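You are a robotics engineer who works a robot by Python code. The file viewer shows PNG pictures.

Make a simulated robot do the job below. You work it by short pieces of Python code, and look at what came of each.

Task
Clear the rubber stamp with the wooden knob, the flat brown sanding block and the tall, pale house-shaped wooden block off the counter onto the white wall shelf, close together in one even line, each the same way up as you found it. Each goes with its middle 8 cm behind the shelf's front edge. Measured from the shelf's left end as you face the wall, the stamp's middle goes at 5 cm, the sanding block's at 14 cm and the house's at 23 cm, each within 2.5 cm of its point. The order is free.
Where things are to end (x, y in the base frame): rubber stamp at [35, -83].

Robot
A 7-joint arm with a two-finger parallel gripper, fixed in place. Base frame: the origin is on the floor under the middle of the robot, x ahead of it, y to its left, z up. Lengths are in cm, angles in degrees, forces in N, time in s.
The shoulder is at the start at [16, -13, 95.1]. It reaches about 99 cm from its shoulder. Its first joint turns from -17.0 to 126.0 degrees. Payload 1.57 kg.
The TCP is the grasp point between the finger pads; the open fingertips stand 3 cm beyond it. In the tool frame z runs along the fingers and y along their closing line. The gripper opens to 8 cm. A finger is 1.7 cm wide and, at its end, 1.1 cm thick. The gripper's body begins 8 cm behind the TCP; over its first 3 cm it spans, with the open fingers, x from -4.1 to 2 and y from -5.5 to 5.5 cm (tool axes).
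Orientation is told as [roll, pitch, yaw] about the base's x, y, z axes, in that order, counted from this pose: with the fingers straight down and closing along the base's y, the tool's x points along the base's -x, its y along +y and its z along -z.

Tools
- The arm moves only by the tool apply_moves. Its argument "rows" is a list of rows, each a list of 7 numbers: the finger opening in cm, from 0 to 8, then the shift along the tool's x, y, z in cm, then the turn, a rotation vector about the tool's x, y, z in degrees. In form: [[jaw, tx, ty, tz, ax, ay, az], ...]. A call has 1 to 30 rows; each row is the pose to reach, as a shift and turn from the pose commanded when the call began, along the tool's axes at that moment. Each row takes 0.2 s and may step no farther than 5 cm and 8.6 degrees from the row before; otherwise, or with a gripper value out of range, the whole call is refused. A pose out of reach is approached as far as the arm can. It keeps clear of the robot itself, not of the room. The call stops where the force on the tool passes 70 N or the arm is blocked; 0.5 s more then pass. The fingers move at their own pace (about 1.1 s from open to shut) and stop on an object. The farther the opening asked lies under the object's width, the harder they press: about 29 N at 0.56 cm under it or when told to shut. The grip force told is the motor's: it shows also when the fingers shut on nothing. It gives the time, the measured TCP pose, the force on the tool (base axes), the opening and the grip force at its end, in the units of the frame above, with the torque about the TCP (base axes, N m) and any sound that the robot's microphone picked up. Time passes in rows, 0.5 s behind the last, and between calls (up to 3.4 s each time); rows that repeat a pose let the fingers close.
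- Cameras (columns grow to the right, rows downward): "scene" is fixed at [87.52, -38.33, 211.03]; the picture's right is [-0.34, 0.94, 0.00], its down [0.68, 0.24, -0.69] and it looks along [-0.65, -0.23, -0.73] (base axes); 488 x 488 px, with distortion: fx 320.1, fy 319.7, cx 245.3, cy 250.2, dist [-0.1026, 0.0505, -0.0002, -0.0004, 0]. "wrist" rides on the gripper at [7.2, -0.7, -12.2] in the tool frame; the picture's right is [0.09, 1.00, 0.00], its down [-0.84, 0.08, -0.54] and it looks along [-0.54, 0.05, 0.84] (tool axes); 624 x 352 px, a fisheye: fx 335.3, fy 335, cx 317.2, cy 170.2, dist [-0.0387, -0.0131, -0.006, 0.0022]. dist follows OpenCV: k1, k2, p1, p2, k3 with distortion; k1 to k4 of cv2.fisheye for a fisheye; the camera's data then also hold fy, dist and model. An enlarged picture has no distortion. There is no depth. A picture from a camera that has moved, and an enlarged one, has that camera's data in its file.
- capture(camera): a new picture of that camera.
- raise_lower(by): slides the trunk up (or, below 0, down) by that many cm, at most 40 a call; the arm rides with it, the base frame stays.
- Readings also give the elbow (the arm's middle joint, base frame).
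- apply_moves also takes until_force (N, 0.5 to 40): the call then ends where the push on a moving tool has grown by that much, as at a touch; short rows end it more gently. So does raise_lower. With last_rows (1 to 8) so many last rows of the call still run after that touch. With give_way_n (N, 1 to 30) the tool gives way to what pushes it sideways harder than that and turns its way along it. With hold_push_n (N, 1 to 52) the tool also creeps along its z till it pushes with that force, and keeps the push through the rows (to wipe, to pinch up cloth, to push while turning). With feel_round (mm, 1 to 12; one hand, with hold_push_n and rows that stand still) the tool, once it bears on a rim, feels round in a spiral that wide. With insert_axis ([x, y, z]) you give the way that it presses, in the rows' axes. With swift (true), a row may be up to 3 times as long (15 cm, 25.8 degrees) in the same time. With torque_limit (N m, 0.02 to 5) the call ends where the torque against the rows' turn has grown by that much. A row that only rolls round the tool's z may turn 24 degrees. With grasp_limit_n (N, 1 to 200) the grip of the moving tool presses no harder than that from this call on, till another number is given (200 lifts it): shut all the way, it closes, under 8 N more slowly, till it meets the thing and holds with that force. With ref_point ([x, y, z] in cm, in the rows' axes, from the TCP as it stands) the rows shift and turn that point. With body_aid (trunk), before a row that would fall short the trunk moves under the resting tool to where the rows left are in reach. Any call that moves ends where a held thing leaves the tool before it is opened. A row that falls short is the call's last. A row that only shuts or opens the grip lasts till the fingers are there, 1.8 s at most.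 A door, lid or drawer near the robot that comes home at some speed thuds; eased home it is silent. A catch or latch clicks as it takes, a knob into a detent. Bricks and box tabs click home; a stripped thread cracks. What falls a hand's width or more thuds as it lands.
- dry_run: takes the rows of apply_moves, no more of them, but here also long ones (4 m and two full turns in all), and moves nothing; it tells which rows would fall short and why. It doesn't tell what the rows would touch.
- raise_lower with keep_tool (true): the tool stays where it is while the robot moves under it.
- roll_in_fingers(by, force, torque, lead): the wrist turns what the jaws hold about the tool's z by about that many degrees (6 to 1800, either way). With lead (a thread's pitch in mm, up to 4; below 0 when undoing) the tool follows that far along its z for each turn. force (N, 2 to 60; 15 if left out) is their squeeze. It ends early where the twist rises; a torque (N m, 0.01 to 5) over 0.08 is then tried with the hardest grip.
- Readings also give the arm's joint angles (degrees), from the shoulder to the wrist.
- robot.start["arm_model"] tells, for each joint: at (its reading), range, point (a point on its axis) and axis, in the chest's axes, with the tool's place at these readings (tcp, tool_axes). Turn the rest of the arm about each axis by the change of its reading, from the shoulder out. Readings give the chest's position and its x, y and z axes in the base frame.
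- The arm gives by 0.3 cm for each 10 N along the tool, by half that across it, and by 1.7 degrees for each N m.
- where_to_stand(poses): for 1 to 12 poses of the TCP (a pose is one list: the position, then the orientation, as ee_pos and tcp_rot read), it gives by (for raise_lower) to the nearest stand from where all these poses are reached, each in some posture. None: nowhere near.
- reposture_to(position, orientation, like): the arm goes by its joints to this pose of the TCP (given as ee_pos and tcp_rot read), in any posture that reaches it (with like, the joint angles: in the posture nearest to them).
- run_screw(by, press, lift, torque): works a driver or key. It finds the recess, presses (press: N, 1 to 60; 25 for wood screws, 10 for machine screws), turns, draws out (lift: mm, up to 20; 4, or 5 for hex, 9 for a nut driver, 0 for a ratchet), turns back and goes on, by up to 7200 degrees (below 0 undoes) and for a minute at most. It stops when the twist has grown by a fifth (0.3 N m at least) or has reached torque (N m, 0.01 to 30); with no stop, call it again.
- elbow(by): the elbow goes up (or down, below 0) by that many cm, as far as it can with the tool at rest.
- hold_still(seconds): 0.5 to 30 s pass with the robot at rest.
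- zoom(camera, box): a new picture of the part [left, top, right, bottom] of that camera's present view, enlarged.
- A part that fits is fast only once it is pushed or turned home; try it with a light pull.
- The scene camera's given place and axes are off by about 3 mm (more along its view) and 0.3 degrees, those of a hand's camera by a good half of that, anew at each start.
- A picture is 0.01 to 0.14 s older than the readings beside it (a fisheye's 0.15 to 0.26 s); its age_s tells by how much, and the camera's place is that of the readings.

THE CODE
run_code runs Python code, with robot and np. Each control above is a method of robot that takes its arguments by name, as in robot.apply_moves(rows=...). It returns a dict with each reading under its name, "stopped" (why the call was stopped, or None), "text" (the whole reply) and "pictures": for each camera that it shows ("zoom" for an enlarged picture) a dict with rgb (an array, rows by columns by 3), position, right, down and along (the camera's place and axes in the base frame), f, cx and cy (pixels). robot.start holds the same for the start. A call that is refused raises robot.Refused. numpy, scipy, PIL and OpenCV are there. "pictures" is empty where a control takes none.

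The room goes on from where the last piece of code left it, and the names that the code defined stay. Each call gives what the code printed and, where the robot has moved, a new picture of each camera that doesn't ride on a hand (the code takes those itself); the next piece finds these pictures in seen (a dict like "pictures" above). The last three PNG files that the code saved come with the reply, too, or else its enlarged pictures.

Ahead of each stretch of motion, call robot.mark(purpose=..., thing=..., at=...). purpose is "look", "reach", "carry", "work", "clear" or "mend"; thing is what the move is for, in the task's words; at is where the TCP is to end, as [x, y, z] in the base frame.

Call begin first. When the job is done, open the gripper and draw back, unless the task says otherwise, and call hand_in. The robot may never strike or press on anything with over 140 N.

Request:
begin()

```text
The code runs in /workdir/runs/start0.
clock: 0.0
ee_pos: [57.24, -17.1, 130.48]
tcp_rot: [0.1, -0.2, -0.1]
wrist_force: [0.5, -0.3, -0.4]
ft_torque: [0.0, -0.03, 0.03]
width: 8.0
gripper_force: 0.0
joint angles: [5.7, 9.7, 0.0, 54.8, 0.0, 115.2, -5.7]
elbow: [26.58, -13.9, 134.0]
trunk travel left (down, up): [-52.6, 26.4]
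chest position: [16.04, 0.03, 95.04]
chest axes: [[1.0, 0.0, -0.0004], [0.0, 1.0, -0.0001], [0.0004, 0.0001, 1.0]]
at 0 s; pictures: scene
```

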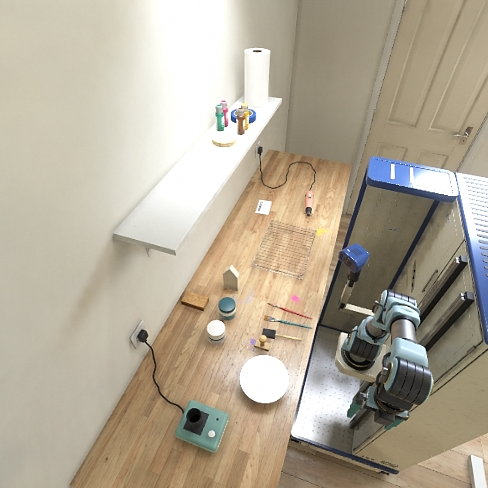

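```python
s=robot.start
for k,v in s.items():
    if k not in('pictures',): print(k,v)
print({k:{kk:vv for kk,vv in v.items() if kk!='rgb'} for k,v in s['pictures'].items()})
from PIL import Image
def save(p,name,scale=1):
    im=Image.fromarray(np.asarray(p['rgb']).astype('uint8'))
    if scale!=1: im=im.resize((int(im.width*scale),int(im.height*scale)),Image.LANCZOS)
    im.save(name)
save(s['pictures']['scene'],'scene0.png',2)
z1=robot.zoom(camera='scene',box=[170,250,300,380]); 
print(z1['text']); print({kk:vv for kk,vv in z1['pictures']['zoom'].items() if kk!='rgb'}, z1['pictures']['zoom']['rgb'].shape)
save(z1['pictures']['zoom'],'z1.png',2)
w=robot.capture(camera='wrist'); save(w['pictures']['wrist'],'w0.png',2)
print({kk:vv for kk,vv in w['pictures']['wrist'].items() if kk!='rgb'})
```

```text
stopped None
text clock: 0.0
ee_pos: [57.24, -17.1, 130.48]
tcp_rot: [0.1, -0.2, -0.1]
wrist_force: [0.5, -0.3, -0.4]
ft_torque: [0.0, -0.03, 0.03]
width: 8.0
gripper_force: 0.0
joint angles: [5.7, 9.7, 0.0, 54.8, 0.0, 115.2, -5.7]
elbow: [26.58, -13.9, 134.0]
trunk travel left (down, up): [-52.6, 26.4]
chest position: [16.04, 0.03, 95.04]
chest axes: [[1.0, 0.0, -0.0004], [0.0, 1.0, -0.0001], [0.0004, 0.0001, 1.0]]
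clock 0.0
ee_pos [57.24, -17.1, 130.48]
tcp_rot [0.1, -0.2, -0.1]
wrist_force [0.5, -0.3, -0.4]
ft_torque [0.0, -0.03, 0.03]
width 8.0
gripper_force 0.0
joint angles [5.7, 9.7, 0.0, 54.8, 0.0, 115.2, -5.7]
elbow [26.58, -13.9, 134.0]
trunk travel left (down, up) [-52.6, 26.4]
chest position [16.04, 0.03, 95.04]
chest axes [[1.0, 0.0, -0.0004], [0.0, 1.0, -0.0001], [0.0004, 0.0001, 1.0]]
arm_model {'at': [5.73, 9.73, 0.0, 54.81, 0.0, 115.16, -5.73], 'range': [[-15.0, 124.0], [-18.0, 155.0], [-147.0, 147.0], [2.0, 147.0], [-164.0, 164.0], [-115.0, 115.0], [-172.0, 172.0]], 'point': [[-0.04, -13.01, -9.96], [-0.04, -13.01, 0.04], [1.99, -13.22, 11.96], [10.55, -14.08, 39.09], [19.14, -14.95, 47.53], [40.96, -17.14, 57.98], [41.0, -17.14, 50.98]], 'axis': [[0.0004, 0.0001, -1.0], [0.0999, 0.995, 0.0002], [0.1677, -0.017, 0.9857], [0.0999, 0.995, 0.0002], [0.8982, -0.0902, 0.4302], [0.0999, 0.995, 0.0001], [0.0055, -0.0004, -1.0]], 'slides': [False, False, False, False, False, False, False], 'tcp': [41.08, -17.15, 35.48], 'tool_axes': [[-1.0, 0.0, -0.0055], [0.0, 1.0, -0.0004], [0.0055, -0.0004, -1.0]]}
{'scene': {'position': array([ 87.52, -38.33, 211.03]), 'right': array([-0.3364,  0.9417,  0.    ]), 'down': array([ 0.6841,  0.2444, -0.6872]), 'along': array([-0.6472, -0.2312, -0.7265]), 'f': 320.1, 'cx': 245.3, 'cy': 250.2, 'fy': 319.7, 'dist': array([-0.1026,  0.0505, -0.0002, -0.0004,  0.    ]), 'model': 'radial', 'age_s': 0.035}, 'wrist': {'position': array([ 49.92, -17.79, 142.54]), 'right': array([-0.0928,  0.9957, -0.0016]), 'down': array([0.8339, 0.0786, 0.5462]), 'along': array([ 0.544 ,  0.0493, -0.8376]), 'f': 335.3, 'cx': 317.2, 'cy': 170.2, 'fy': 335.0, 'dist': array([-0.0387, -0.0131, -0.006 ,  0.0022]), 'model': 'fisheye', 'age_s': 0.19}}
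3.67 times; it has an f, cx and cy of its own
{'position': array([ 87.52, -38.33, 211.03]), 'right': array([-0.3364,  0.9417,  0.    ]), 'down': array([ 0.6841,  0.2444, -0.6872]), 'along': array([-0.6472, -0.2312, -0.7265]), 'f': 1175.0, 'cx': 282.6, 'cy': 0.5, 'age_s': 0.035} (488, 488, 3)
{'position': array([ 49.92, -17.79, 142.54]), 'right': array([-0.0928,  0.9957, -0.0016]), 'down': array([0.8339, 0.0786, 0.5462]), 'along': array([ 0.544 ,  0.0493, -0.8376]), 'f': 335.3, 'cx': 317.2, 'cy': 170.2, 'fy': 335.0, 'dist': array([-0.0387, -0.0131, -0.006 ,  0.0022]), 'model': 'fisheye', 'age_s': 0.19}
at 0 s; pictures: scene0.png, z1.png, w0.png
```

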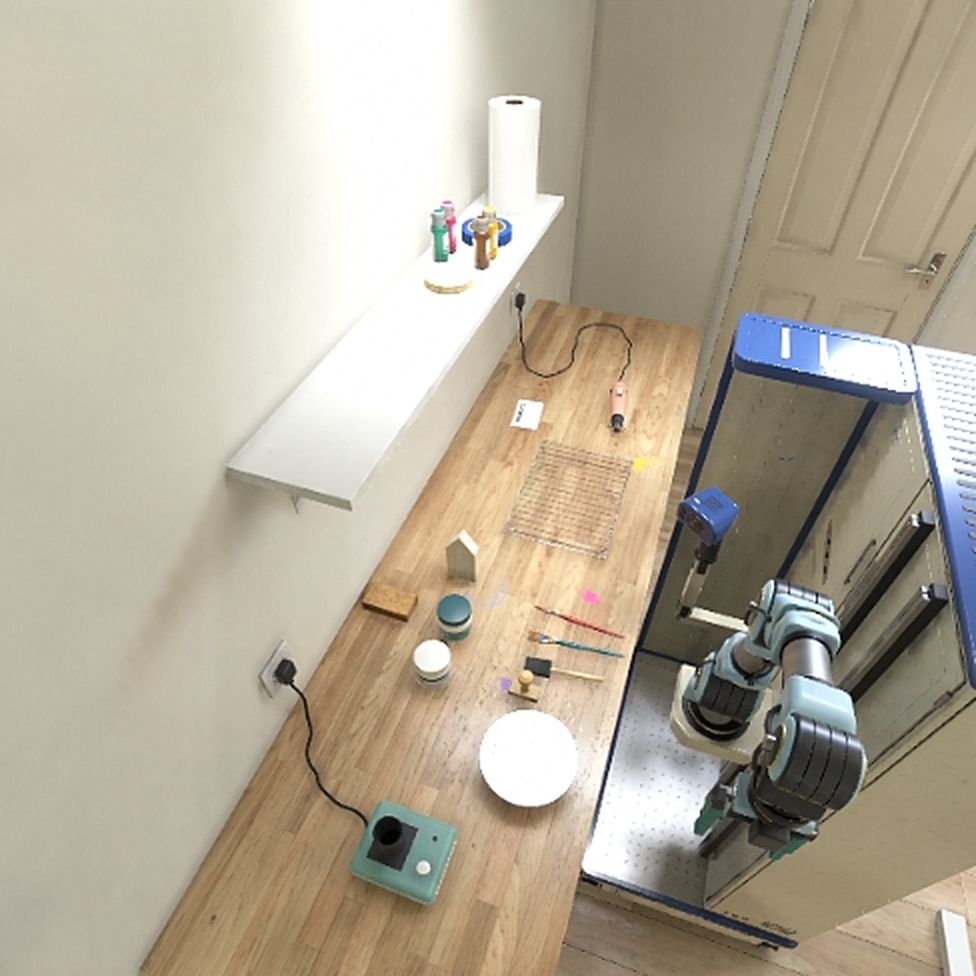

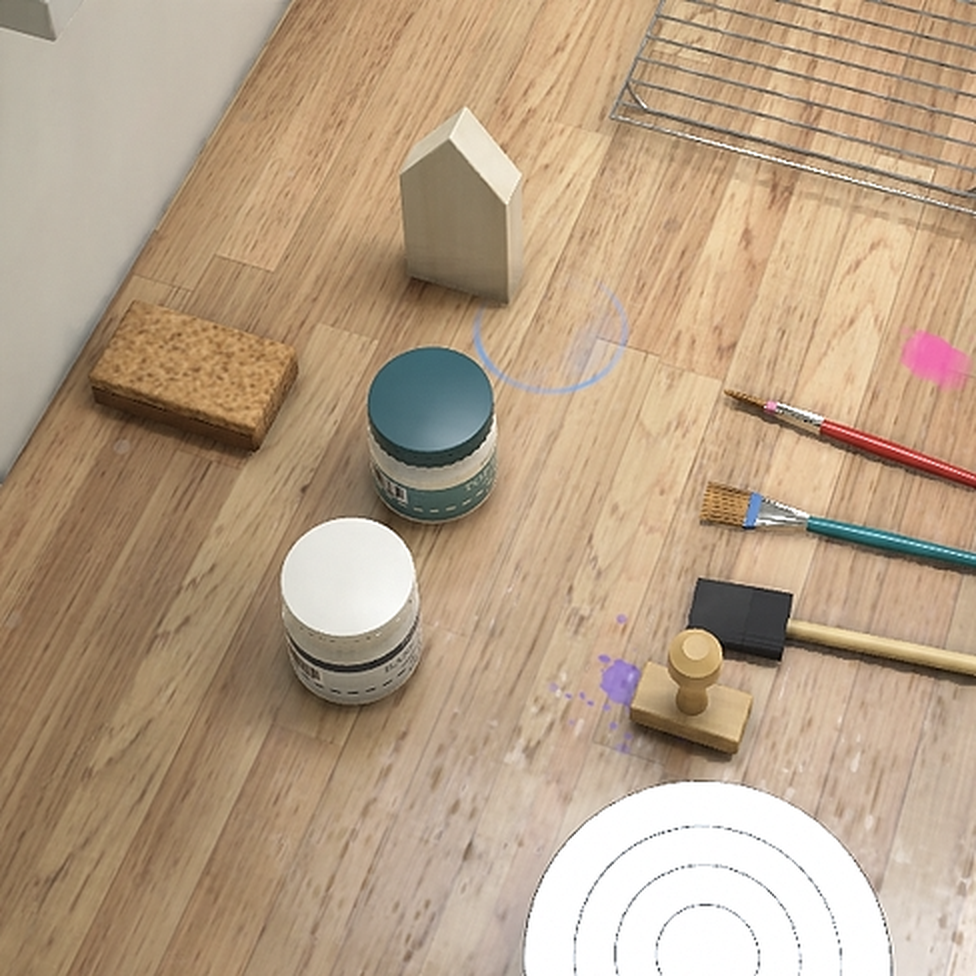

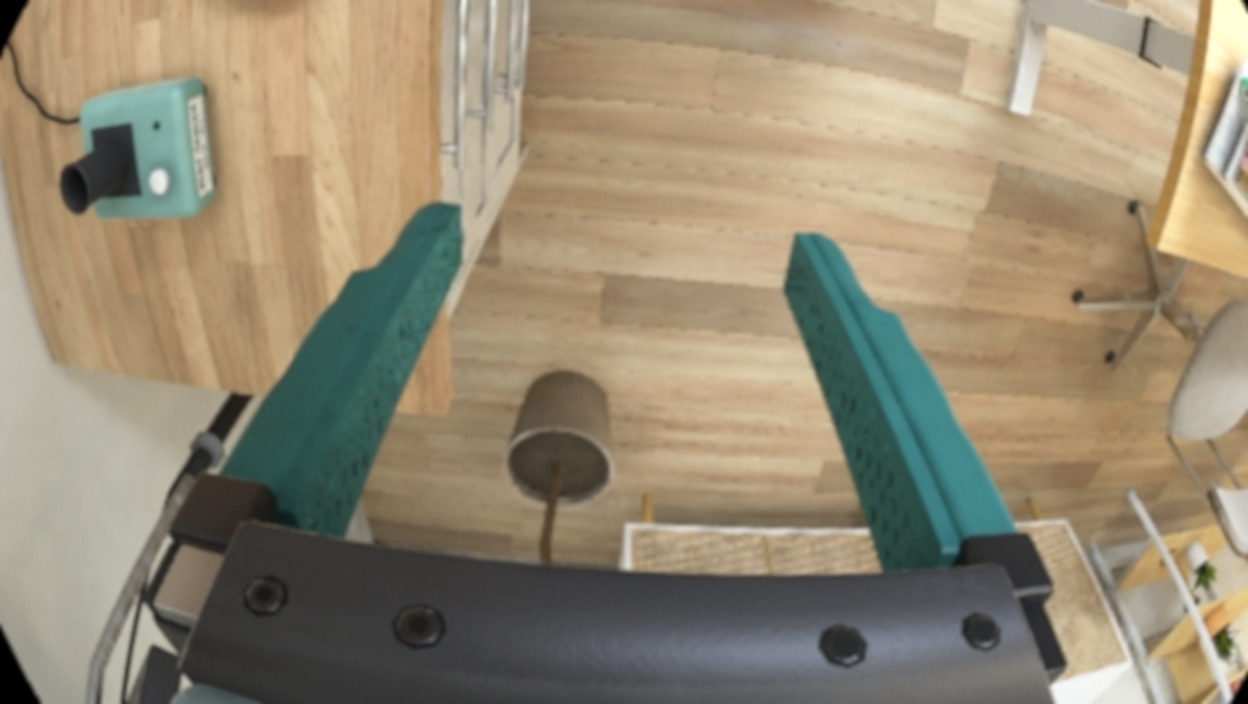

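```python
import cv2
def zoom(box,name,cam='scene',sc=2):
    p=robot.zoom(camera=cam,box=box)['pictures']['zoom']; save(p,name,sc); print(name,p['f'],p['cx'],p['cy'],p['rgb'].shape); return p
zs=zoom([105,195,190,280],'z_shelf.png')
zst=zoom([235,315,290,370],'z_stamp.png')
zh=zoom([175,255,245,325],'z_house.png')
```

```text
z_shelf.png 1779.9 796.3 316.3 (488, 488, 3)
z_stamp.png 2756.0 93.2 -561.5 (488, 488, 3)
z_house.png 2204.1 489.4 -33.1 (488, 488, 3)
at 0 s; pictures: z_shelf.png, z_stamp.png, z_house.png
```

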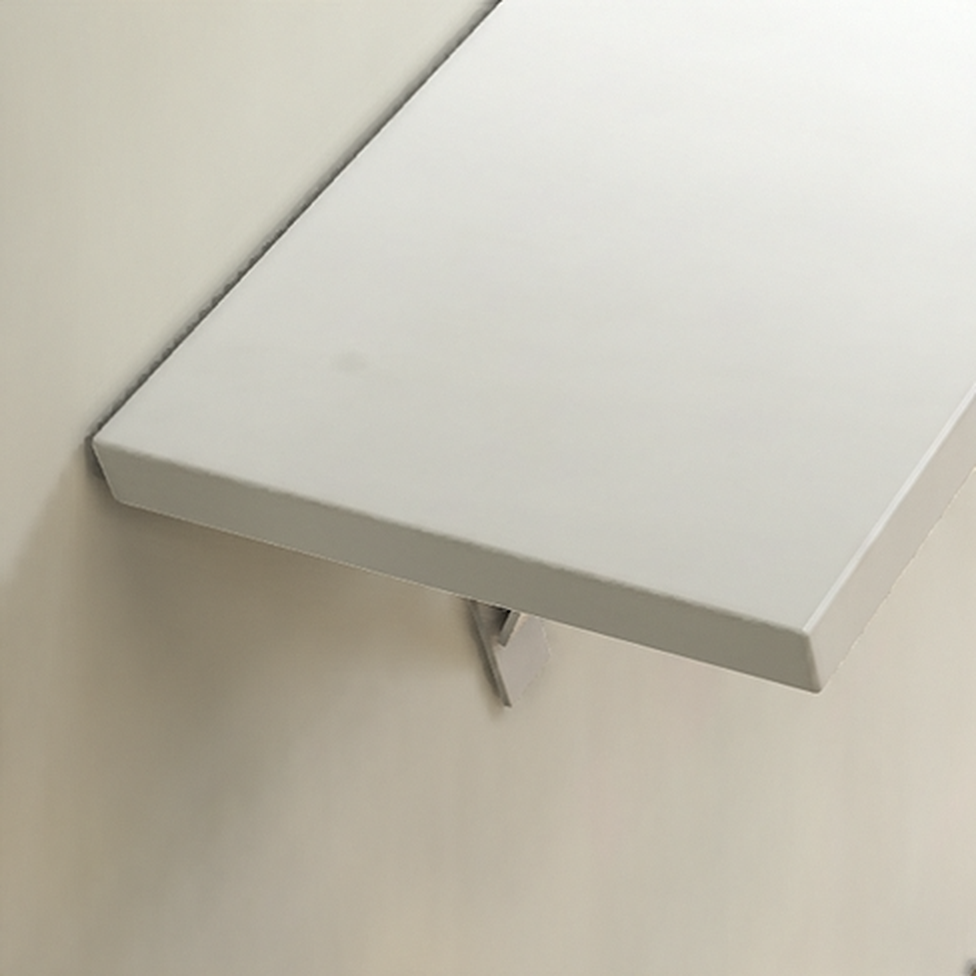

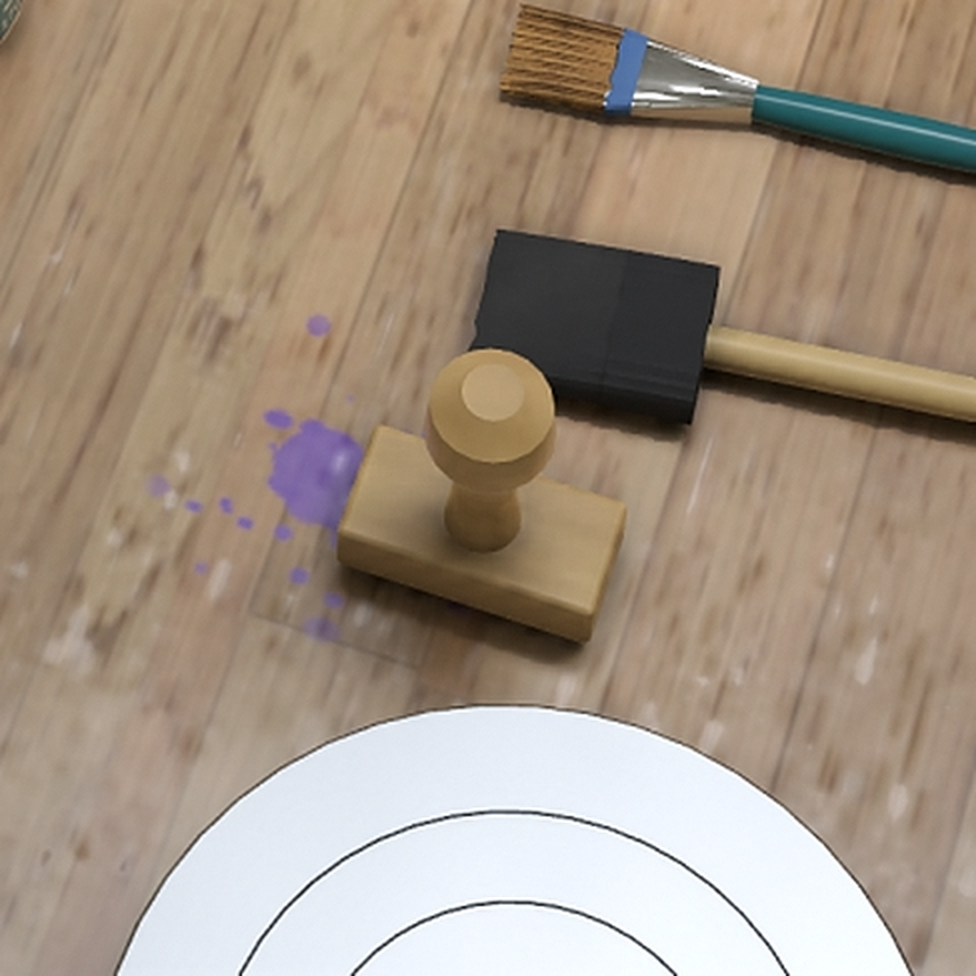

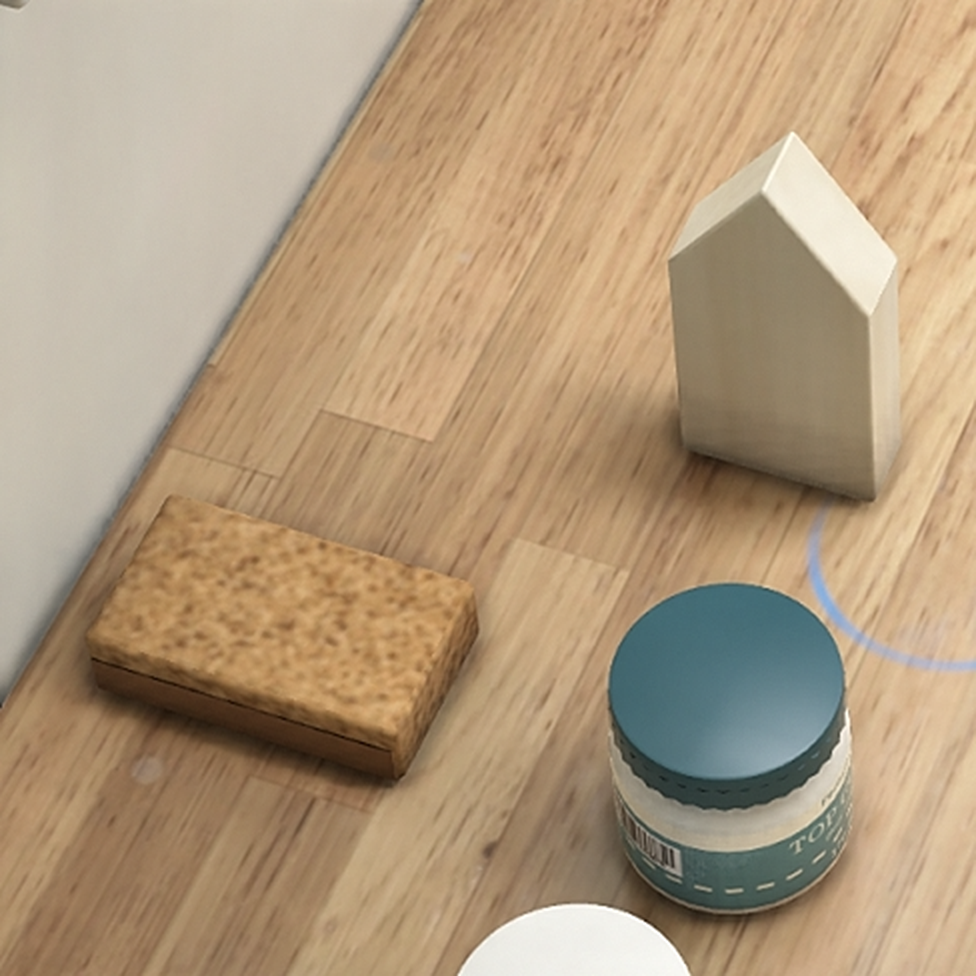

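```python
def ray(p,u,v,sc=1):
    u=(u+0.5)/sc-0.5; v=(v+0.5)/sc-0.5
    K=np.array([[p['f'],0,p['cx']],[0,p.get('fy',p['f']),p['cy']],[0,0,1.]])
    pt=np.array([[[u,v]]],float)
    if p.get('model')=='fisheye': x,y=cv2.fisheye.undistortPoints(pt,K,np.array(p['dist'],float))[0,0]
    elif p.get('model')=='radial': x,y=cv2.undistortPoints(pt,K,np.array(p['dist'],float))[0,0]
    else: x,y=(u-p['cx'])/p['f'],(v-p['cy'])/p['f']
    d=x*np.array(p['right'])+y*np.array(p['down'])+np.array(p['along'])
    return np.array(p['position'],float),d/np.linalg.norm(d)
def hit(p,u,v,val,ax=2,sc=2):
    o,d=ray(p,u,v,sc); return o+d*(val-o[ax])/d[ax]
def tri(rs):
    A=np.zeros((3,3));b=np.zeros(3)
    for o,d in rs:
        M=np.eye(3)-np.outer(d,d);A+=M;b+=M@o
    x=np.linalg.solve(A,b)
    return x,[round(float(np.linalg.norm(np.cross(x-o,d))),2) for o,d in rs]
def proj(p,X,sc=1):
    X=np.atleast_2d(np.array(X,float))-np.array(p['position'])
    c=np.stack([X@np.array(p['right']),X@np.array(p['down']),X@np.array(p['along'])],1)
    K=np.array([[p['f'],0,p['cx']],[0,p.get('fy',p['f']),p['cy']],[0,0,1.]])
    if p.get('model')=='fisheye': uv=cv2.fisheye.projectPoints(c[None],np.zeros(3),np.zeros(3),K,np.array(p['dist'],float))[0].reshape(-1,2)
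    else: uv=cv2.projectPoints(c,np.zeros(3),np.zeros(3),K,np.array(p.get('dist',np.zeros(5)),float))[0].reshape(-1,2)
    return (uv+0.5)*sc-0.5
np.set_printoptions(precision=2,suppress=True)
S0=s['pictures']['scene']; W0=w['pictures']['wrist']
print('front corner y=-75',hit(zs,808,634,-75,1),'x=40',hit(zs,808,634,40,0))
for h in (145,148,150,152,155,158):
    print(h,hit(zs,808,634,h),hit(zs,92,440,h),hit(zs,975,392,h),hit(zs,500,0,h),hit(S0,564,197,h))
for h in (85,88,90,92,95): print(h,hit(zh,420,2,h),hit(zh,2,705,h))
za=zoom([170,390,240,460],'za.png')
zb=zoom([20,20,130,130],'zb.png',cam='wrist')
```

```text
front corner y=-75 [ 39.65 -75.   150.31] x=40 [ 40.   -74.73 150.75]
145 [ 35.47 -78.2  145.  ] [ 35.55 -99.79 145.  ] [ 25.84 -78.27 145.  ] [ 14.79 -99.94 145.  ] [-83.93 -78.75 145.  ]
148 [ 37.83 -76.39 148.  ] [ 37.91 -97.   148.  ] [ 28.65 -76.45 148.  ] [ 18.1  -97.14 148.  ] [-76.14 -76.91 148.  ]
150 [ 39.41 -75.19 150.  ] [ 39.49 -95.14 150.  ] [ 30.51 -75.24 150.  ] [ 20.3  -95.27 150.  ] [-70.95 -75.69 150.  ]
152 [ 40.99 -73.98 152.  ] [ 41.06 -93.28 152.  ] [ 32.38 -74.03 152.  ] [ 22.5  -93.41 152.  ] [-65.75 -74.46 152.  ]
155 [ 43.35 -72.17 155.  ] [ 43.42 -90.48 155.  ] [ 35.18 -72.22 155.  ] [ 25.81 -90.61 155.  ] [-57.96 -72.63 155.  ]
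158 [ 45.72 -70.35 158.  ] [ 45.78 -87.69 158.  ] [ 37.99 -70.4  158.  ] [ 29.11 -87.81 158.  ] [-50.17 -70.79 158.  ]
85 [-14.05 -97.65  85.  ] [ 20.08 -97.46  85.  ]
88 [-11.63 -96.24  88.  ] [ 21.69 -96.06  88.  ]
90 [-10.02 -95.3   90.  ] [ 22.76 -95.12  90.  ]
92 [ -8.41 -94.36  92.  ] [ 23.83 -94.18  92.  ]
95 [ -5.99 -92.94  95.  ] [ 25.44 -92.77  95.  ]
za.png 2048.2 511.8 -912.6 (488, 488, 3)
zb.png 647.8 1038.3 619.1 (624, 624, 3)
at 0 s; pictures: za.png, zb.png
```

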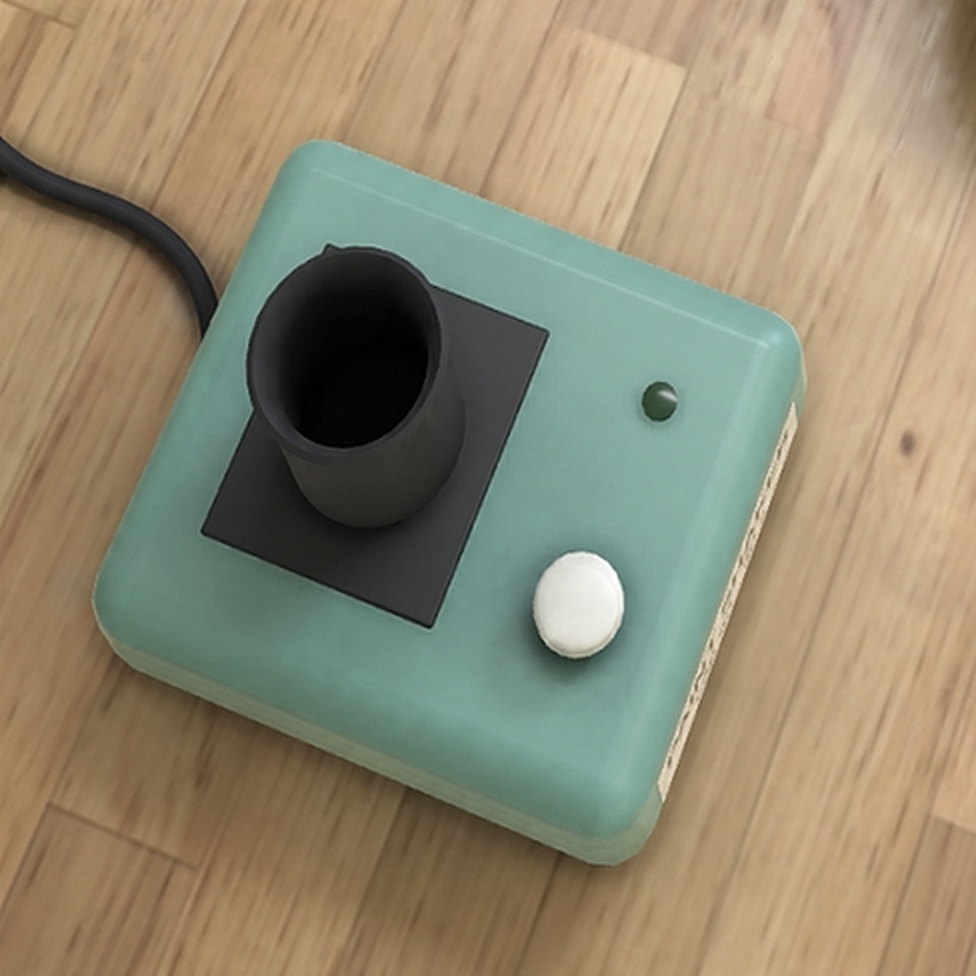

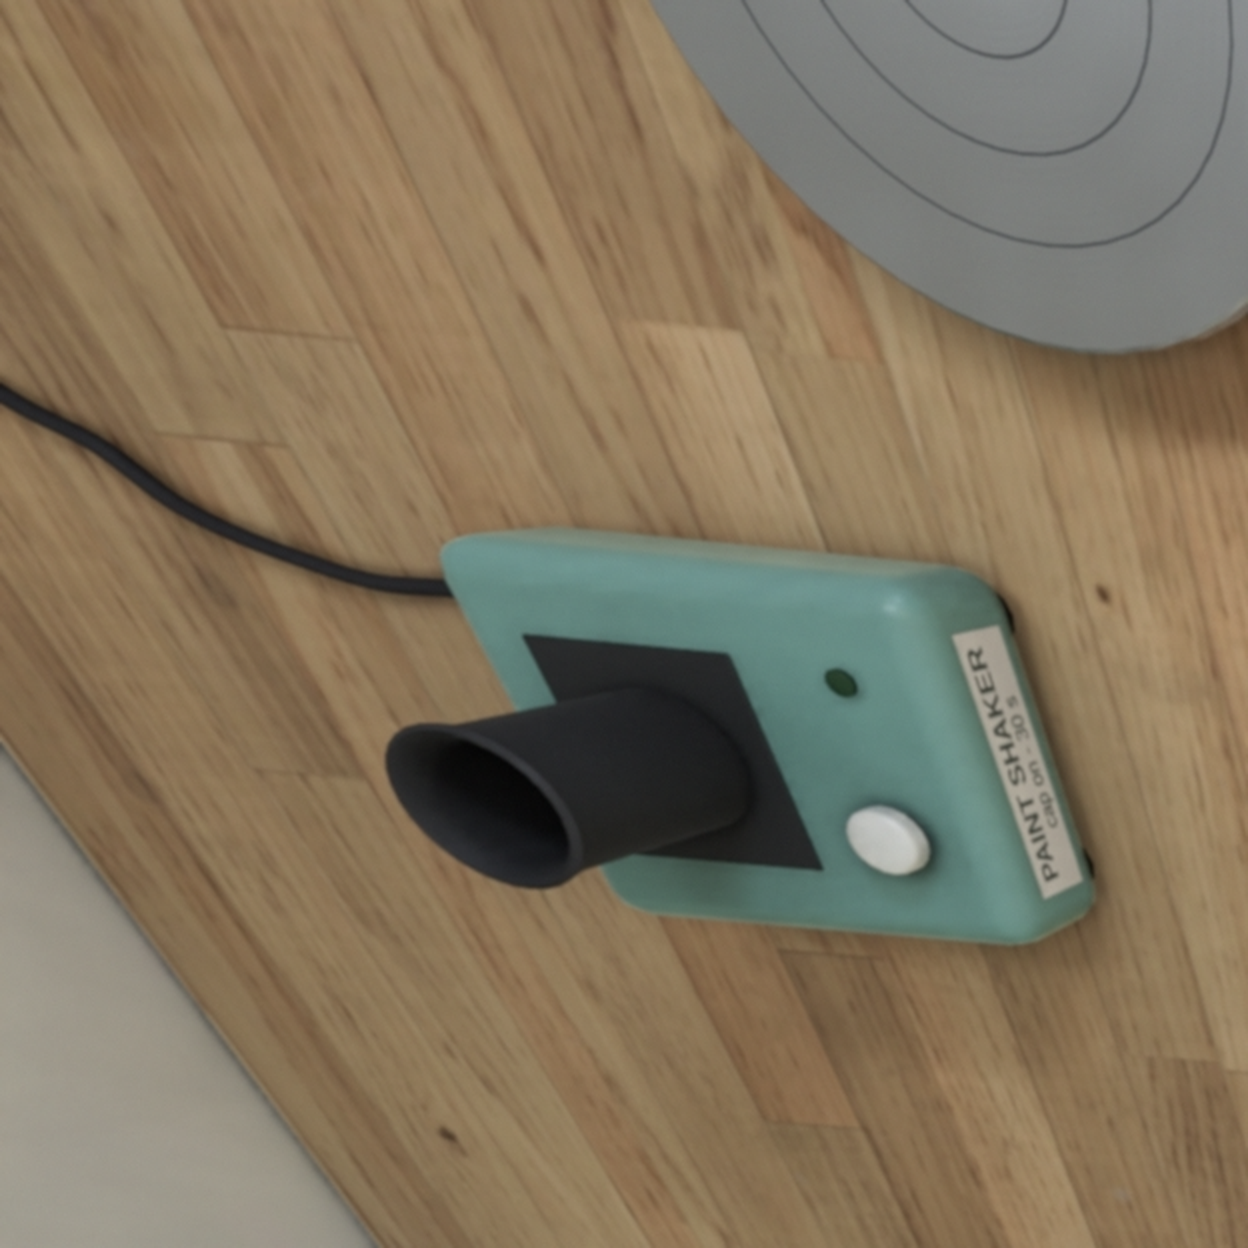

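```python
for a,b in [((907,441),(1103,594)),((684,68),(742,330)),((50,805),(780,950)),((659,401),(842,682)),((433,627),(823,869)),((940,819),(1148,1057))]:
    print(tri([ray(za,*a,2),ray(zb,*b,2)]))
H=90.0
def vert(p,base,top,H=90):
    b=hit(p,*base,H); o,d=ray(p,*top,2)
    x,e=tri([(o,d),(b,np.array([0,0,1.]))]); return b,x,e
print('house')
print(vert(zh,(875,502),(869,318)));print(vert(zh,(684,449),(668,263)));print(vert(zh,(901,446),(897,262)))
print('block')
print(vert(zh,(399,781),(396,738)));print(vert(zh,(98,686),(87,638)))
print('stamp')
print(vert(zst,(588,643),(592,610)));print(vert(zst,(339,562),(339,530)))
```

```text
(array([ 59.28, -51.77,  91.29]), [0.23, 0.23])
(array([ 52.46, -61.01,  91.24]), [0.29, 0.29])
(array([ 74.18, -69.06,  91.43]), [0.28, 0.28])
(array([ 61.81, -57.41,  96.86]), [0.27, 0.27])
(array([ 68.32, -60.65,  96.92]), [0.28, 0.28])
(array([ 69.93, -46.27, 104.81]), [0.66, 0.66])
house
(array([  5.67, -71.3 ,  90.  ]), array([  5.68, -71.31,  99.93]), [0.01, 0.01])
(array([  5.79, -78.2 ,  90.  ]), array([  5.8 , -78.21, 100.  ]), [0.02, 0.02])
(array([  3.19, -71.29,  90.  ]), array([  3.19, -71.29,  99.89]), [0.0, 0.0])
block
(array([ 21.05, -81.78,  90.  ]), array([ 21.01, -81.73,  92.43]), [0.07, 0.07])
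(array([ 21.06, -92.53,  90.  ]), array([ 21.05, -92.51,  92.71]), [0.02, 0.02])
stamp
(array([ 29.66, -49.12,  90.  ]), array([ 29.66, -49.12,  91.67]), [0.0, 0.0])
(array([ 29.7, -55.2,  90. ]), array([ 29.7 , -55.21,  91.59]), [0.02, 0.02])
at 0 s; pictures: none, as the robot has not moved
```

```python
H=91.1
print('house')
print(vert(zh,(875,502),(869,318),H));print(vert(zh,(684,449),(668,263),H));print(vert(zh,(901,446),(897,262),H))
xf=hit(zh,875,502,H)[0]; print('apex',hit(zh,763,192,xf,0))
print('block')
print(vert(zh,(399,781),(396,738),H));print(vert(zh,(98,686),(87,638),H))
for q in [(396,738),(87,638),(170,494),(472,583)]: print(hit(zh,*q,H+2.6))
print('stamp')
for q in [(592,610),(339,530),(381,425),(628,503)]: print(hit(zst,*q,H+1.65))
c=np.mean([hit(zst,*q,H+1.65) for q in [(592,610),(339,530),(381,425),(628,503)]],0); print(c)
for q in [(493,391),(491,408),(490,432),(483,518)]:
    print(tri([ray(zst,*q,2),(c,np.array([0,0,1.]))]))
print('knob w',np.linalg.norm(hit(zst,427,425,H+6)-hit(zst,556,425,H+6)))
Z1=z1['pictures']['zoom']
print('jars'); 
for top,bot in [((432,400),(436,468)),((348,577),(355,648))]:
    print(vert(Z1,bot,top,H))
print(np.linalg.norm(hit(Z1,369,400,H+7)-hit(Z1,495,400,H+7)))
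print('turntable',tri([ray(Z1,708,955,2),ray(zb,975,-20,2)]))
zc=zoom([300,230,450,440],'zc.png')
zd=zoom([170,30,300,180],'zd.png')
```

```text
house
(array([  6.42, -71.  ,  91.1 ]), array([  6.42, -71.01, 100.94]), [0.01, 0.01])
(array([  6.53, -77.84,  91.1 ]), array([  6.54, -77.85, 101.01]), [0.02, 0.02])
(array([  3.95, -70.99,  91.1 ]), array([  3.95, -70.99, 100.91]), [0.0, 0.0])
apex [  6.42 -74.46 105.77]
block
(array([ 21.65, -81.39,  91.1 ]), array([ 21.61, -81.33,  93.51]), [0.07, 0.07])
(array([ 21.66, -92.03,  91.1 ]), array([ 21.65, -92.02,  93.79]), [0.02, 0.02])
[ 21.68 -81.2   93.7 ]
[ 21.59 -92.04  93.7 ]
[ 15.63 -92.12  93.7 ]
[ 15.53 -81.37  93.7 ]
stamp
[ 30.18 -49.02  92.75]
[ 30.27 -55.07  92.75]
[ 27.44 -54.98  92.75]
[ 27.39 -48.99  92.75]
[ 28.82 -52.01  92.75]
(array([ 28.82, -52.03,  98.67]), [0.02, 0.02])
(array([ 28.83, -52.04,  97.89]), [0.03, 0.03])
(array([ 28.82, -52.03,  96.78]), [0.02, 0.02])
(array([ 28.82, -52.03,  92.67]), [0.02, 0.02])
knob w 2.8999536988357035
jars
(array([ 19.03, -70.94,  91.1 ]), array([ 19.01, -70.92,  98.22]), [0.03, 0.03])
(array([ 31.35, -70.87,  91.1 ]), array([ 31.31, -70.81,  98.83]), [0.07, 0.07])
7.182246729027432
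turntable (array([ 43.6 , -46.74,  97.41]), [0.16, 0.16])
zc.png 705.5 -54.6 46.1 (488, 488, 3)
zd.png 979.4 276.6 704.0 (488, 488, 3)
at 0 s; pictures: zc.png, zd.png
```

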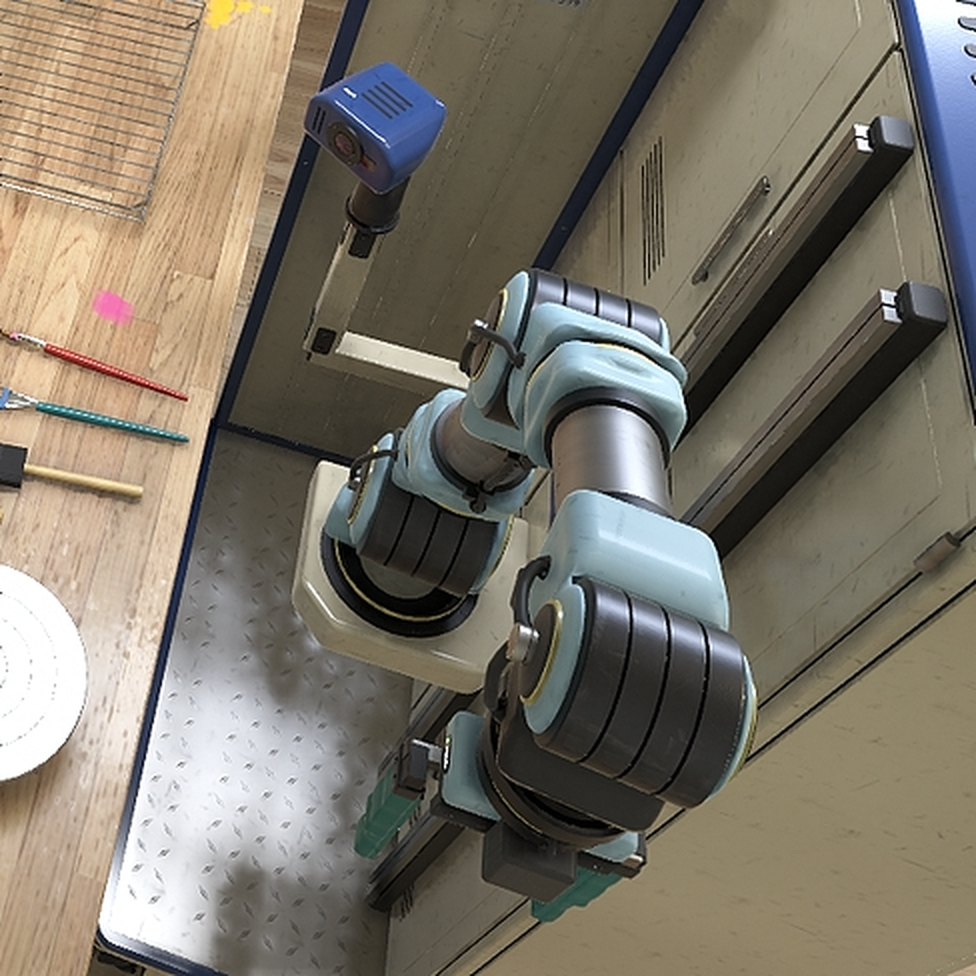

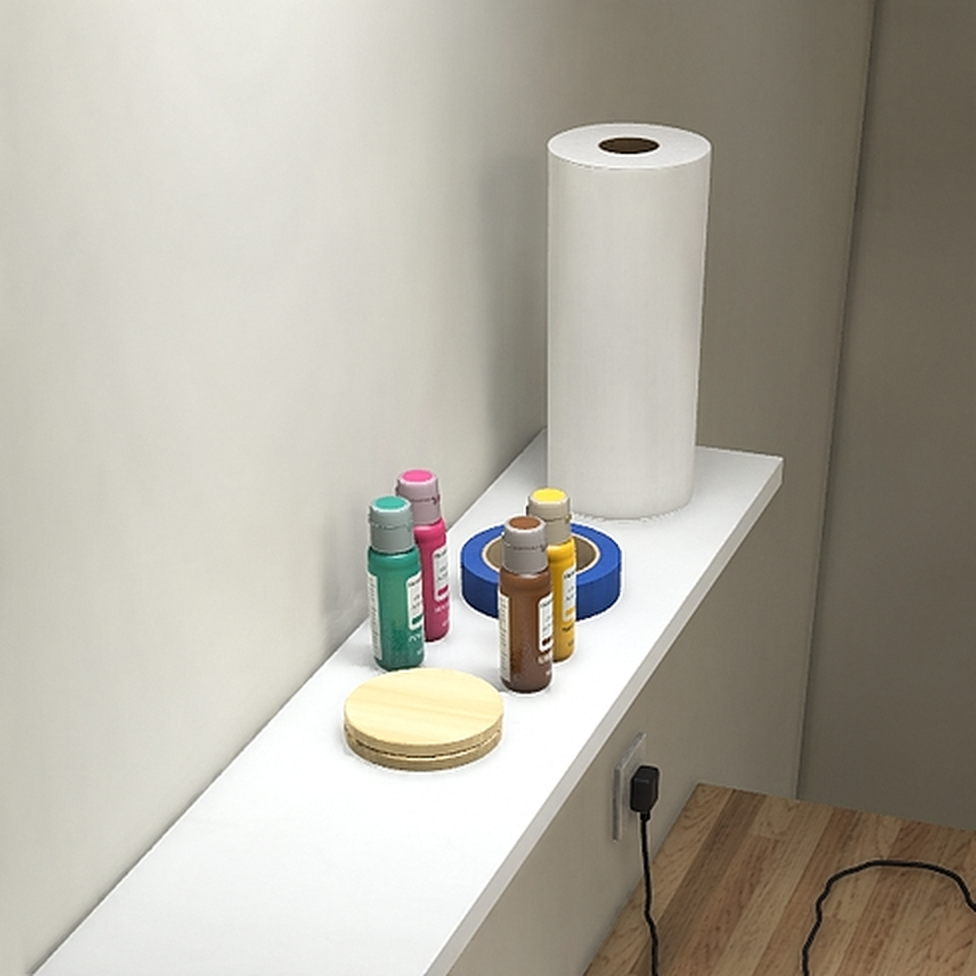

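```python
from scipy.spatial.transform import Rotation as Rot, Slerp
from scipy.optimize import least_squares
am=s['arm_model']; q0=np.array(am['at']); P=np.array(am['point']); AX=np.array(am['axis']); AX/=np.linalg.norm(AX,axis=1)[:,None]
RNG=np.array(am['range']); TA=np.array(am['tool_axes']).T
R0=np.diag([-1.,1,-1])
def fk(q,cz=95.04):
    R=np.eye(3);t=np.zeros(3);pts=[]
    for i in range(7):
        pts.append(R@P[i]+t)
        Ri=Rot.from_rotvec(AX[i]*np.radians(q[i]-q0[i])).as_matrix()
        t=t+R@(P[i]-Ri@P[i]);R=R@Ri
    c=np.array([16.04,0.03,cz])
    return R@np.array(am['tcp'])+t+c,R@TA,np.array(pts)+c
def rpy2R(r): return Rot.from_euler('xyz',r,degrees=True).as_matrix()@R0
def R2rpy(R): return Rot.from_matrix(R@R0.T).as_euler('xyz',degrees=True)
def ori(th,az=0,top=False):
    # fingers lean th from straight down toward -y turned by az about z (az>0: toward +x)
    R=Rot.from_euler('z',-90+az,degrees=True).as_matrix()@Rot.from_euler('y',-th,degrees=True).as_matrix()@R0
    if top: R=R@np.diag([-1.,-1,1])
    return R
def ik(p,R,qi,cz,wreg=0.002):
    def f(q):
        a,B,_=fk(q,cz)
        return np.r_[a-p,Rot.from_matrix(B@R.T).as_rotvec()*30,wreg*(q-qi)]
    r=least_squares(f,np.clip(qi,RNG[:,0]+.01,RNG[:,1]-.01),bounds=(RNG[:,0],RNG[:,1]))
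    return r.x,np.linalg.norm(r.fun[:6])
print(fk(q0)[0],ori(45),R2rpy(ori(45)))
def pose(p,R): return [float(x) for x in list(p)+list(R2rpy(R))]
for name,p,ths,tops in [('stamp pick',[28.8,-52,97.3],(45,55),(0,1)),('stamp place',[35,-83,157],(45,50,55),(0,1)),('block pick',[18.6,-85.5,94.4],(38,),(0,1)),('block place',[26,-81.8,154],(35,38,42),(0,1)),('house pick',[5.2,-74,99],(60,),(0,1)),('house place',[17,-82.5,158.5],(50,60),(0,1))]:
    for th in ths:
        for top in tops:
            r=robot.where_to_stand(poses=[pose(p,ori(th,0,top))])
            print(name,th,top,r['text'].replace('\n',' | '))
zg=zoom([340,360,420,440],'zg.png')
```

```text
[ 57.12 -17.12 130.52] [[-0.    1.    0.  ]
 [ 0.71  0.   -0.71]
 [-0.71  0.   -0.71]] [ -0. -45. -90.]
stamp pick 45 0 by: 0.0
stamp pick 45 1 by: 0.0
stamp pick 55 0 by: -10.0
stamp pick 55 1 by: -10.0
stamp place 45 0 by: None
stamp place 45 1 by: None
stamp place 50 0 by: None
stamp place 50 1 by: None
stamp place 55 0 by: None
stamp place 55 1 by: None
block pick 38 0 by: 0.0
block pick 38 1 by: 0.0
block place 35 0 by: None
block place 35 1 by: None
block place 38 0 by: None
block place 38 1 by: None
block place 42 0 by: None
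block place 42 1 by: None
house pick 60 0 by: 0.0
house pick 60 1 by: 0.0
house place 50 0 by: None
house place 50 1 by: None
house place 60 0 by: None
house place 60 1 by: None
zg.png 1785.2 -537.9 -626.0 (488, 488, 3)
at 0 s; pictures: scene, zg.png
```

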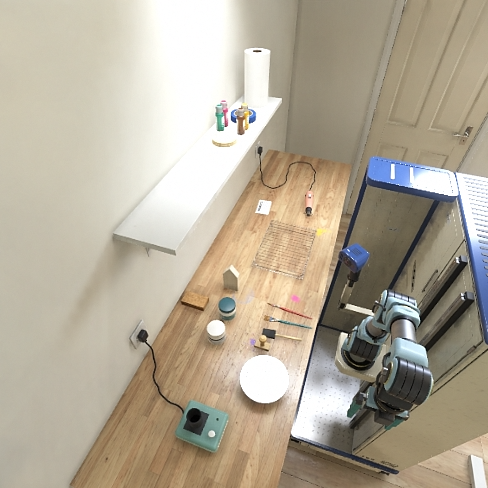

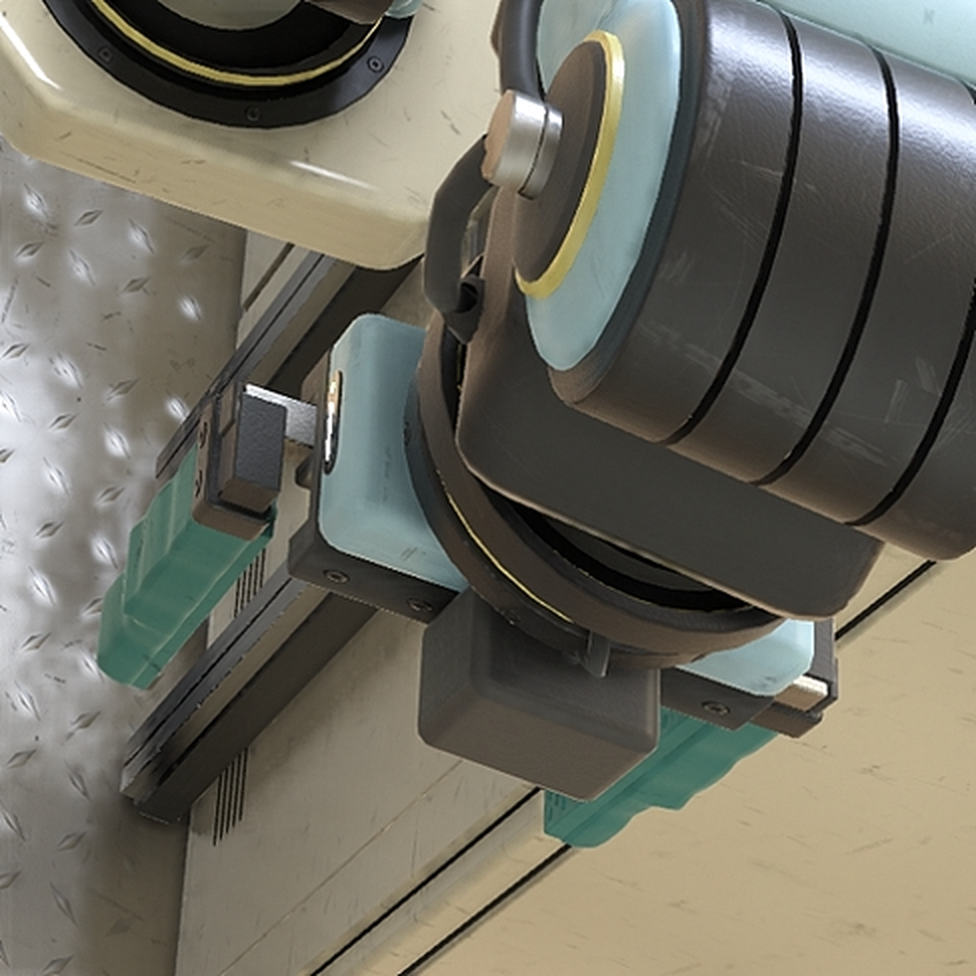

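```python
cur_p=np.array(s['ee_pos']);cur_R=rpy2R(s['tcp_rot'])
def row(p,R,jaw,p0=None,Rr=None):
    p0=cur_p if p0 is None else p0; Rr=cur_R if Rr is None else Rr
    return [float(jaw)]+[float(x) for x in Rr.T@(np.array(p)-p0)]+[float(x) for x in np.degrees(Rot.from_matrix(Rr.T@R).as_rotvec())]
for name,p,ths in [('stamp place',[35,-83,157],(50,55,60,70,80)),('block place',[26,-81.8,154],(35,38,42,50,60,70)),('house place',[17,-82.5,158.5],(50,60,70,80))]:
    for th in ths:
        pp=np.array(p)-[0,0,26.4]
        r=robot.where_to_stand(poses=[pose(p,ori(th,0,0))]); r2=robot.where_to_stand(poses=[pose(pp,ori(th,0,0))])
        d=robot.dry_run(rows=[row([45,-50,130],ori(th/2,45),8),row(pp,ori(th),8)])
        q,e=ik(np.array(p),ori(th),np.array([85,40,0,40,0,60,0.]),121.44)
        print(name,th,r['text'],r2['text'],'|',d['text'].replace('\n',' | '),q.round(0),round(e,2))
```

```text
stamp place 50 by: None by: 20.0 | every row is in reach [ 68.  33.  -7.  33. -11.  67.  18.] 0.0
stamp place 55 by: None by: 20.0 | every row is in reach [ 66.  28.  -8.  45. -14.  55.  21.] 0.0
stamp place 60 by: None by: 20.0 | every row is in reach [ 64.  24.  -9.  53. -18.  46.  25.] 0.0
stamp place 70 by: 20.0 by: 20.0 | every row is in reach [ 57.  20. -18.  66. -27.  30.  36.] 0.0
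stamp place 80 by: 20.0 by: 10.0 | every row is in reach [ 31.  24. -56.  76.  -8.  11.  29.] 0.0
block place 35 by: None by: 20.0 | would fall short: row 2 (row 2: the arm is stretched; short by 0.9 cm and 1.0 degrees; another posture of the arm reaches the last pose; with body_aid the robot looks for a place from which the rows are in reach) [79. 40. -3. 18. -3. 88.  8.] 0.01
block place 38 by: None by: 20.0 | every row is in reach [79. 33. -3. 33. -4. 77.  9.] 0.0
block place 42 by: None by: 20.0 | every row is in reach [78. 28. -3. 43. -5. 68. 10.] 0.0
block place 50 by: None by: 20.0 | every row is in reach [77. 21. -4. 57. -8. 52. 12.] 0.0
block place 60 by: 20.0 by: 10.0 | every row is in reach [ 74.  16.  -6.  70. -14.  35.  18.] 0.0
block place 70 by: 20.0 by: 10.0 | every row is in reach [ 65.  13. -17.  80. -22.  19.  27.] 0.0
house place 50 by: None by: 20.0 | every row is in reach [88. 25. -2. 44.  0. 61.  1.] 0.0
house place 60 by: None by: 20.0 | every row is in reach [87. 18. -2. 61. -0. 42.  1.] 0.0
house place 70 by: 20.0 by: 10.0 | every row is in reach [87. 13. -3. 73. -1. 24.  2.] 0.0
house place 80 by: 20.0 by: 10.0 | every row is in reach [84. 11. -5. 82. -1.  7.  2.] 0.0
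at 0 s; pictures: scene
```

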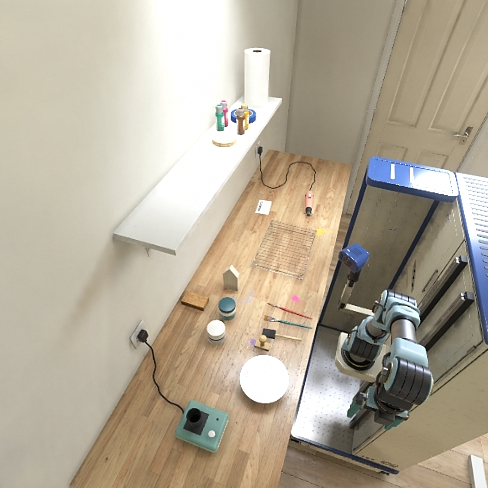

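```python
for q in [(708,780),(524,950),(893,950),(708,955)]: print(hit(Z1,*q,97.4))
print('counter front',hit(zc,210,440,H),hit(zc,115,900,H))
def dry(ps,tag=''):
    d=robot.dry_run(rows=[row(p,R,8) for p,R in ps]); print(tag,d['text'])
def mid(Ra,Rb,t): return Slerp([0,1],Rot.from_matrix([Ra,Rb]))(t).as_matrix()
for th in (50,52,55):
  for az in (-10,0):
    for dz in (0,4,8):
        R=ori(th,az,1); g=np.array([28.8,-52,97.3+dz])-R[:,2]*1.2
        dry([([48,-45,125],mid(cur_R,R,.5)),(g+[0,0,10],R),(g,R)],f'pick {th} {az} {dz}')
        q,e=ik(g,R,np.array([60,-10,0,140,-60,-20,-100.]),95.04); print('   ',q.round(0),round(e,2))
    g=np.array([35,-83,157-26.4])-R[:,2]*1.2
    dry([([48,-45,125],mid(cur_R,R,.5)),([30,-55,115],R),(g+[0,14,3],R),(g+[0,0,1.5],R),(g,R)],f'place {th} {az}')
```

```text
[ 35.01 -49.43  97.4 ]
[ 46.19 -55.23  97.4 ]
[ 40.21 -38.49  97.4 ]
[ 43.44 -46.81  97.4 ]
counter front [ 13.23 -32.75  91.1 ] [ 54.41 -32.13  91.1 ]
pick 50 -10 0 every row is in reach
    [ 62.  -7.   8. 143. -82.  33. -64.] 0.0
pick 50 -10 4 every row is in reach
    [ 66. -12.  11. 139. -69.  34. -80.] 0.0
pick 50 -10 8 would fall short: row 2 (row 2: joint 2 at its end (1 is at the shoulder); short by 0.9 cm and 2.0 degrees; another posture of the arm reaches the last pose; with body_aid the robot looks for a place from which the rows are in reach)
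    [ 66. -15.  11. 135. -59.  36. -93.] 0.0
place 50 -10 would fall short: row 4 (row 4: the arm is stretched; short by 1.3 cm and 0.0 degrees; another posture of the arm reaches the last pose; with body_aid the robot looks for a place from which the rows are in reach)
pick 50 0 0 would fall short: row 2 (row 2: joint 2 at its end (1 is at the shoulder); short by 2.2 cm and 4.0 degrees; another posture of the arm reaches the last pose; with body_aid the robot looks for a place from which the rows are in reach)
    [ 63. -10.   5. 146. -93.  23. -65.] 0.0
pick 50 0 4 would fall short: row 2, 3 (row 2: joint 2 at its end (1 is at the shoulder); short by 3.9 cm and 8.0 degrees; another posture of the arm reaches the last pose; with body_aid the robot looks for a place from which the rows are in reach)
    [ 69. -15.   9. 142. -71.  22. -88.] 0.0
pick 50 0 8 would fall short: row 2, 3 (row 2: joint 2 at its end (1 is at the shoulder); short by 4.4 cm and 10.0 degrees; another posture of the arm reaches the last pose; with body_aid the robot looks for a place from which the rows are in reach)
    [  65.  -18.    5.  137.  -56.   26. -105.] 0.0
place 50 0 every row is in reach
pick 52 -10 0 every row is in reach
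    [ 61.  -7.   8. 144. -87.  35. -59.] 0.0
pick 52 -10 4 every row is in reach
    [ 66. -12.  12. 140. -74.  34. -74.] 0.0
pick 52 -10 8 would fall short: row 2, 3 (row 2: joint 2 at its end (1 is at the shoulder); short by 1.2 cm and 3.0 degrees; another posture of the arm reaches the last pose; with body_aid the robot looks for a place from which the rows are in reach)
    [ 67. -15.  13. 136. -63.  36. -88.] 0.0
place 52 -10 every row is in reach
pick 52 0 0 would fall short: row 2 (row 2: joint 2 at its end (1 is at the shoulder); short by 3.2 cm and 6.0 degrees; another posture of the arm reaches the last pose; with body_aid the robot looks for a place from which the rows are in reach)
    [ 61. -10.   3. 147. -99.  25. -58.] 0.06
pick 52 0 4 would fall short: row 2, 3 (row 2: joint 2 at its end (1 is at the shoulder); short by 4.6 cm and 9.0 degrees; another posture of the arm reaches the last pose; with body_aid the robot looks for a place from which the rows are in reach)
    [ 70. -15.  10. 143. -79.  22. -80.] 0.0
pick 52 0 8 would fall short: row 2, 3 (row 2: joint 2 at its end (1 is at the shoulder); short by 4.7 cm and 10.0 degrees; another posture of the arm reaches the last pose; with body_aid the robot looks for a place from which the rows are in reach)
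    [ 60. -18.   2. 138. -65.  27. -97.] 0.02
place 52 0 every row is in reach
pick 55 -10 0 would fall short: row 1 (row 1: joint 1, 6 at its end (1 is at the shoulder); short by 23.6 cm and 38.0 degrees; another posture of the arm reaches the last pose; with body_aid the robot looks for a place from which the rows are in reach)
    [ 59.  -6.   8. 146. -93.  37. -52.] 0.0
pick 55 -10 4 would fall short: row 1, 2 (row 1: joint 1, 6 at its end (1 is at the shoulder); short by 23.6 cm and 38.0 degrees; another posture of the arm reaches the last pose; with body_aid the robot looks for a place from which the rows are in reach)
    [ 65. -11.  12. 142. -81.  36. -67.] 0.0
pick 55 -10 8 would fall short: row 1, 2, 3 (row 1: joint 1, 6 at its end (1 is at the shoulder); short by 23.6 cm and 38.0 degrees; another posture of the arm reaches the last pose; with body_aid the robot looks for a place from which the rows are in reach)
    [ 69. -15.  15. 138. -70.  36. -81.] 0.0
place 55 -10 would fall short: row 1 (row 1: joint 1, 6 at its end (1 is at the shoulder); short by 23.6 cm and 38.0 degrees; another posture of the arm reaches the last pose; with body_aid the robot looks for a place from which the rows are in reach)
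pick 55 0 0 would fall short: row 2, 3 (row 2: joint 2 at its end (1 is at the shoulder); short by 4.2 cm and 8.0 degrees; the last pose is in reach with the trunk moved by -5.0 cm; with body_aid the robot looks for a place from which the rows are in reach)
    [  64.   -9.    7.  147. -103.   26.  -54.] 0.93
pick 55 0 4 would fall short: row 2, 3 (row 2: joint 2 at its end (1 is at the shoulder); short by 5.0 cm and 11.0 degrees; another posture of the arm reaches the last pose; with body_aid the robot looks for a place from which the rows are in reach)
    [ 66. -15.   8. 145. -91.  24. -68.] 0.0
pick 55 0 8 would fall short: row 2, 3 (row 2: joint 2 at its end (1 is at the shoulder); short by 5.4 cm and 13.0 degrees; another posture of the arm reaches the last pose; with body_aid the robot looks for a place from which the rows are in reach)
    [ 57. -18.   0. 140. -75.  28. -86.] 0.14
place 55 0 every row is in reach
at 0 s; pictures: scene
```

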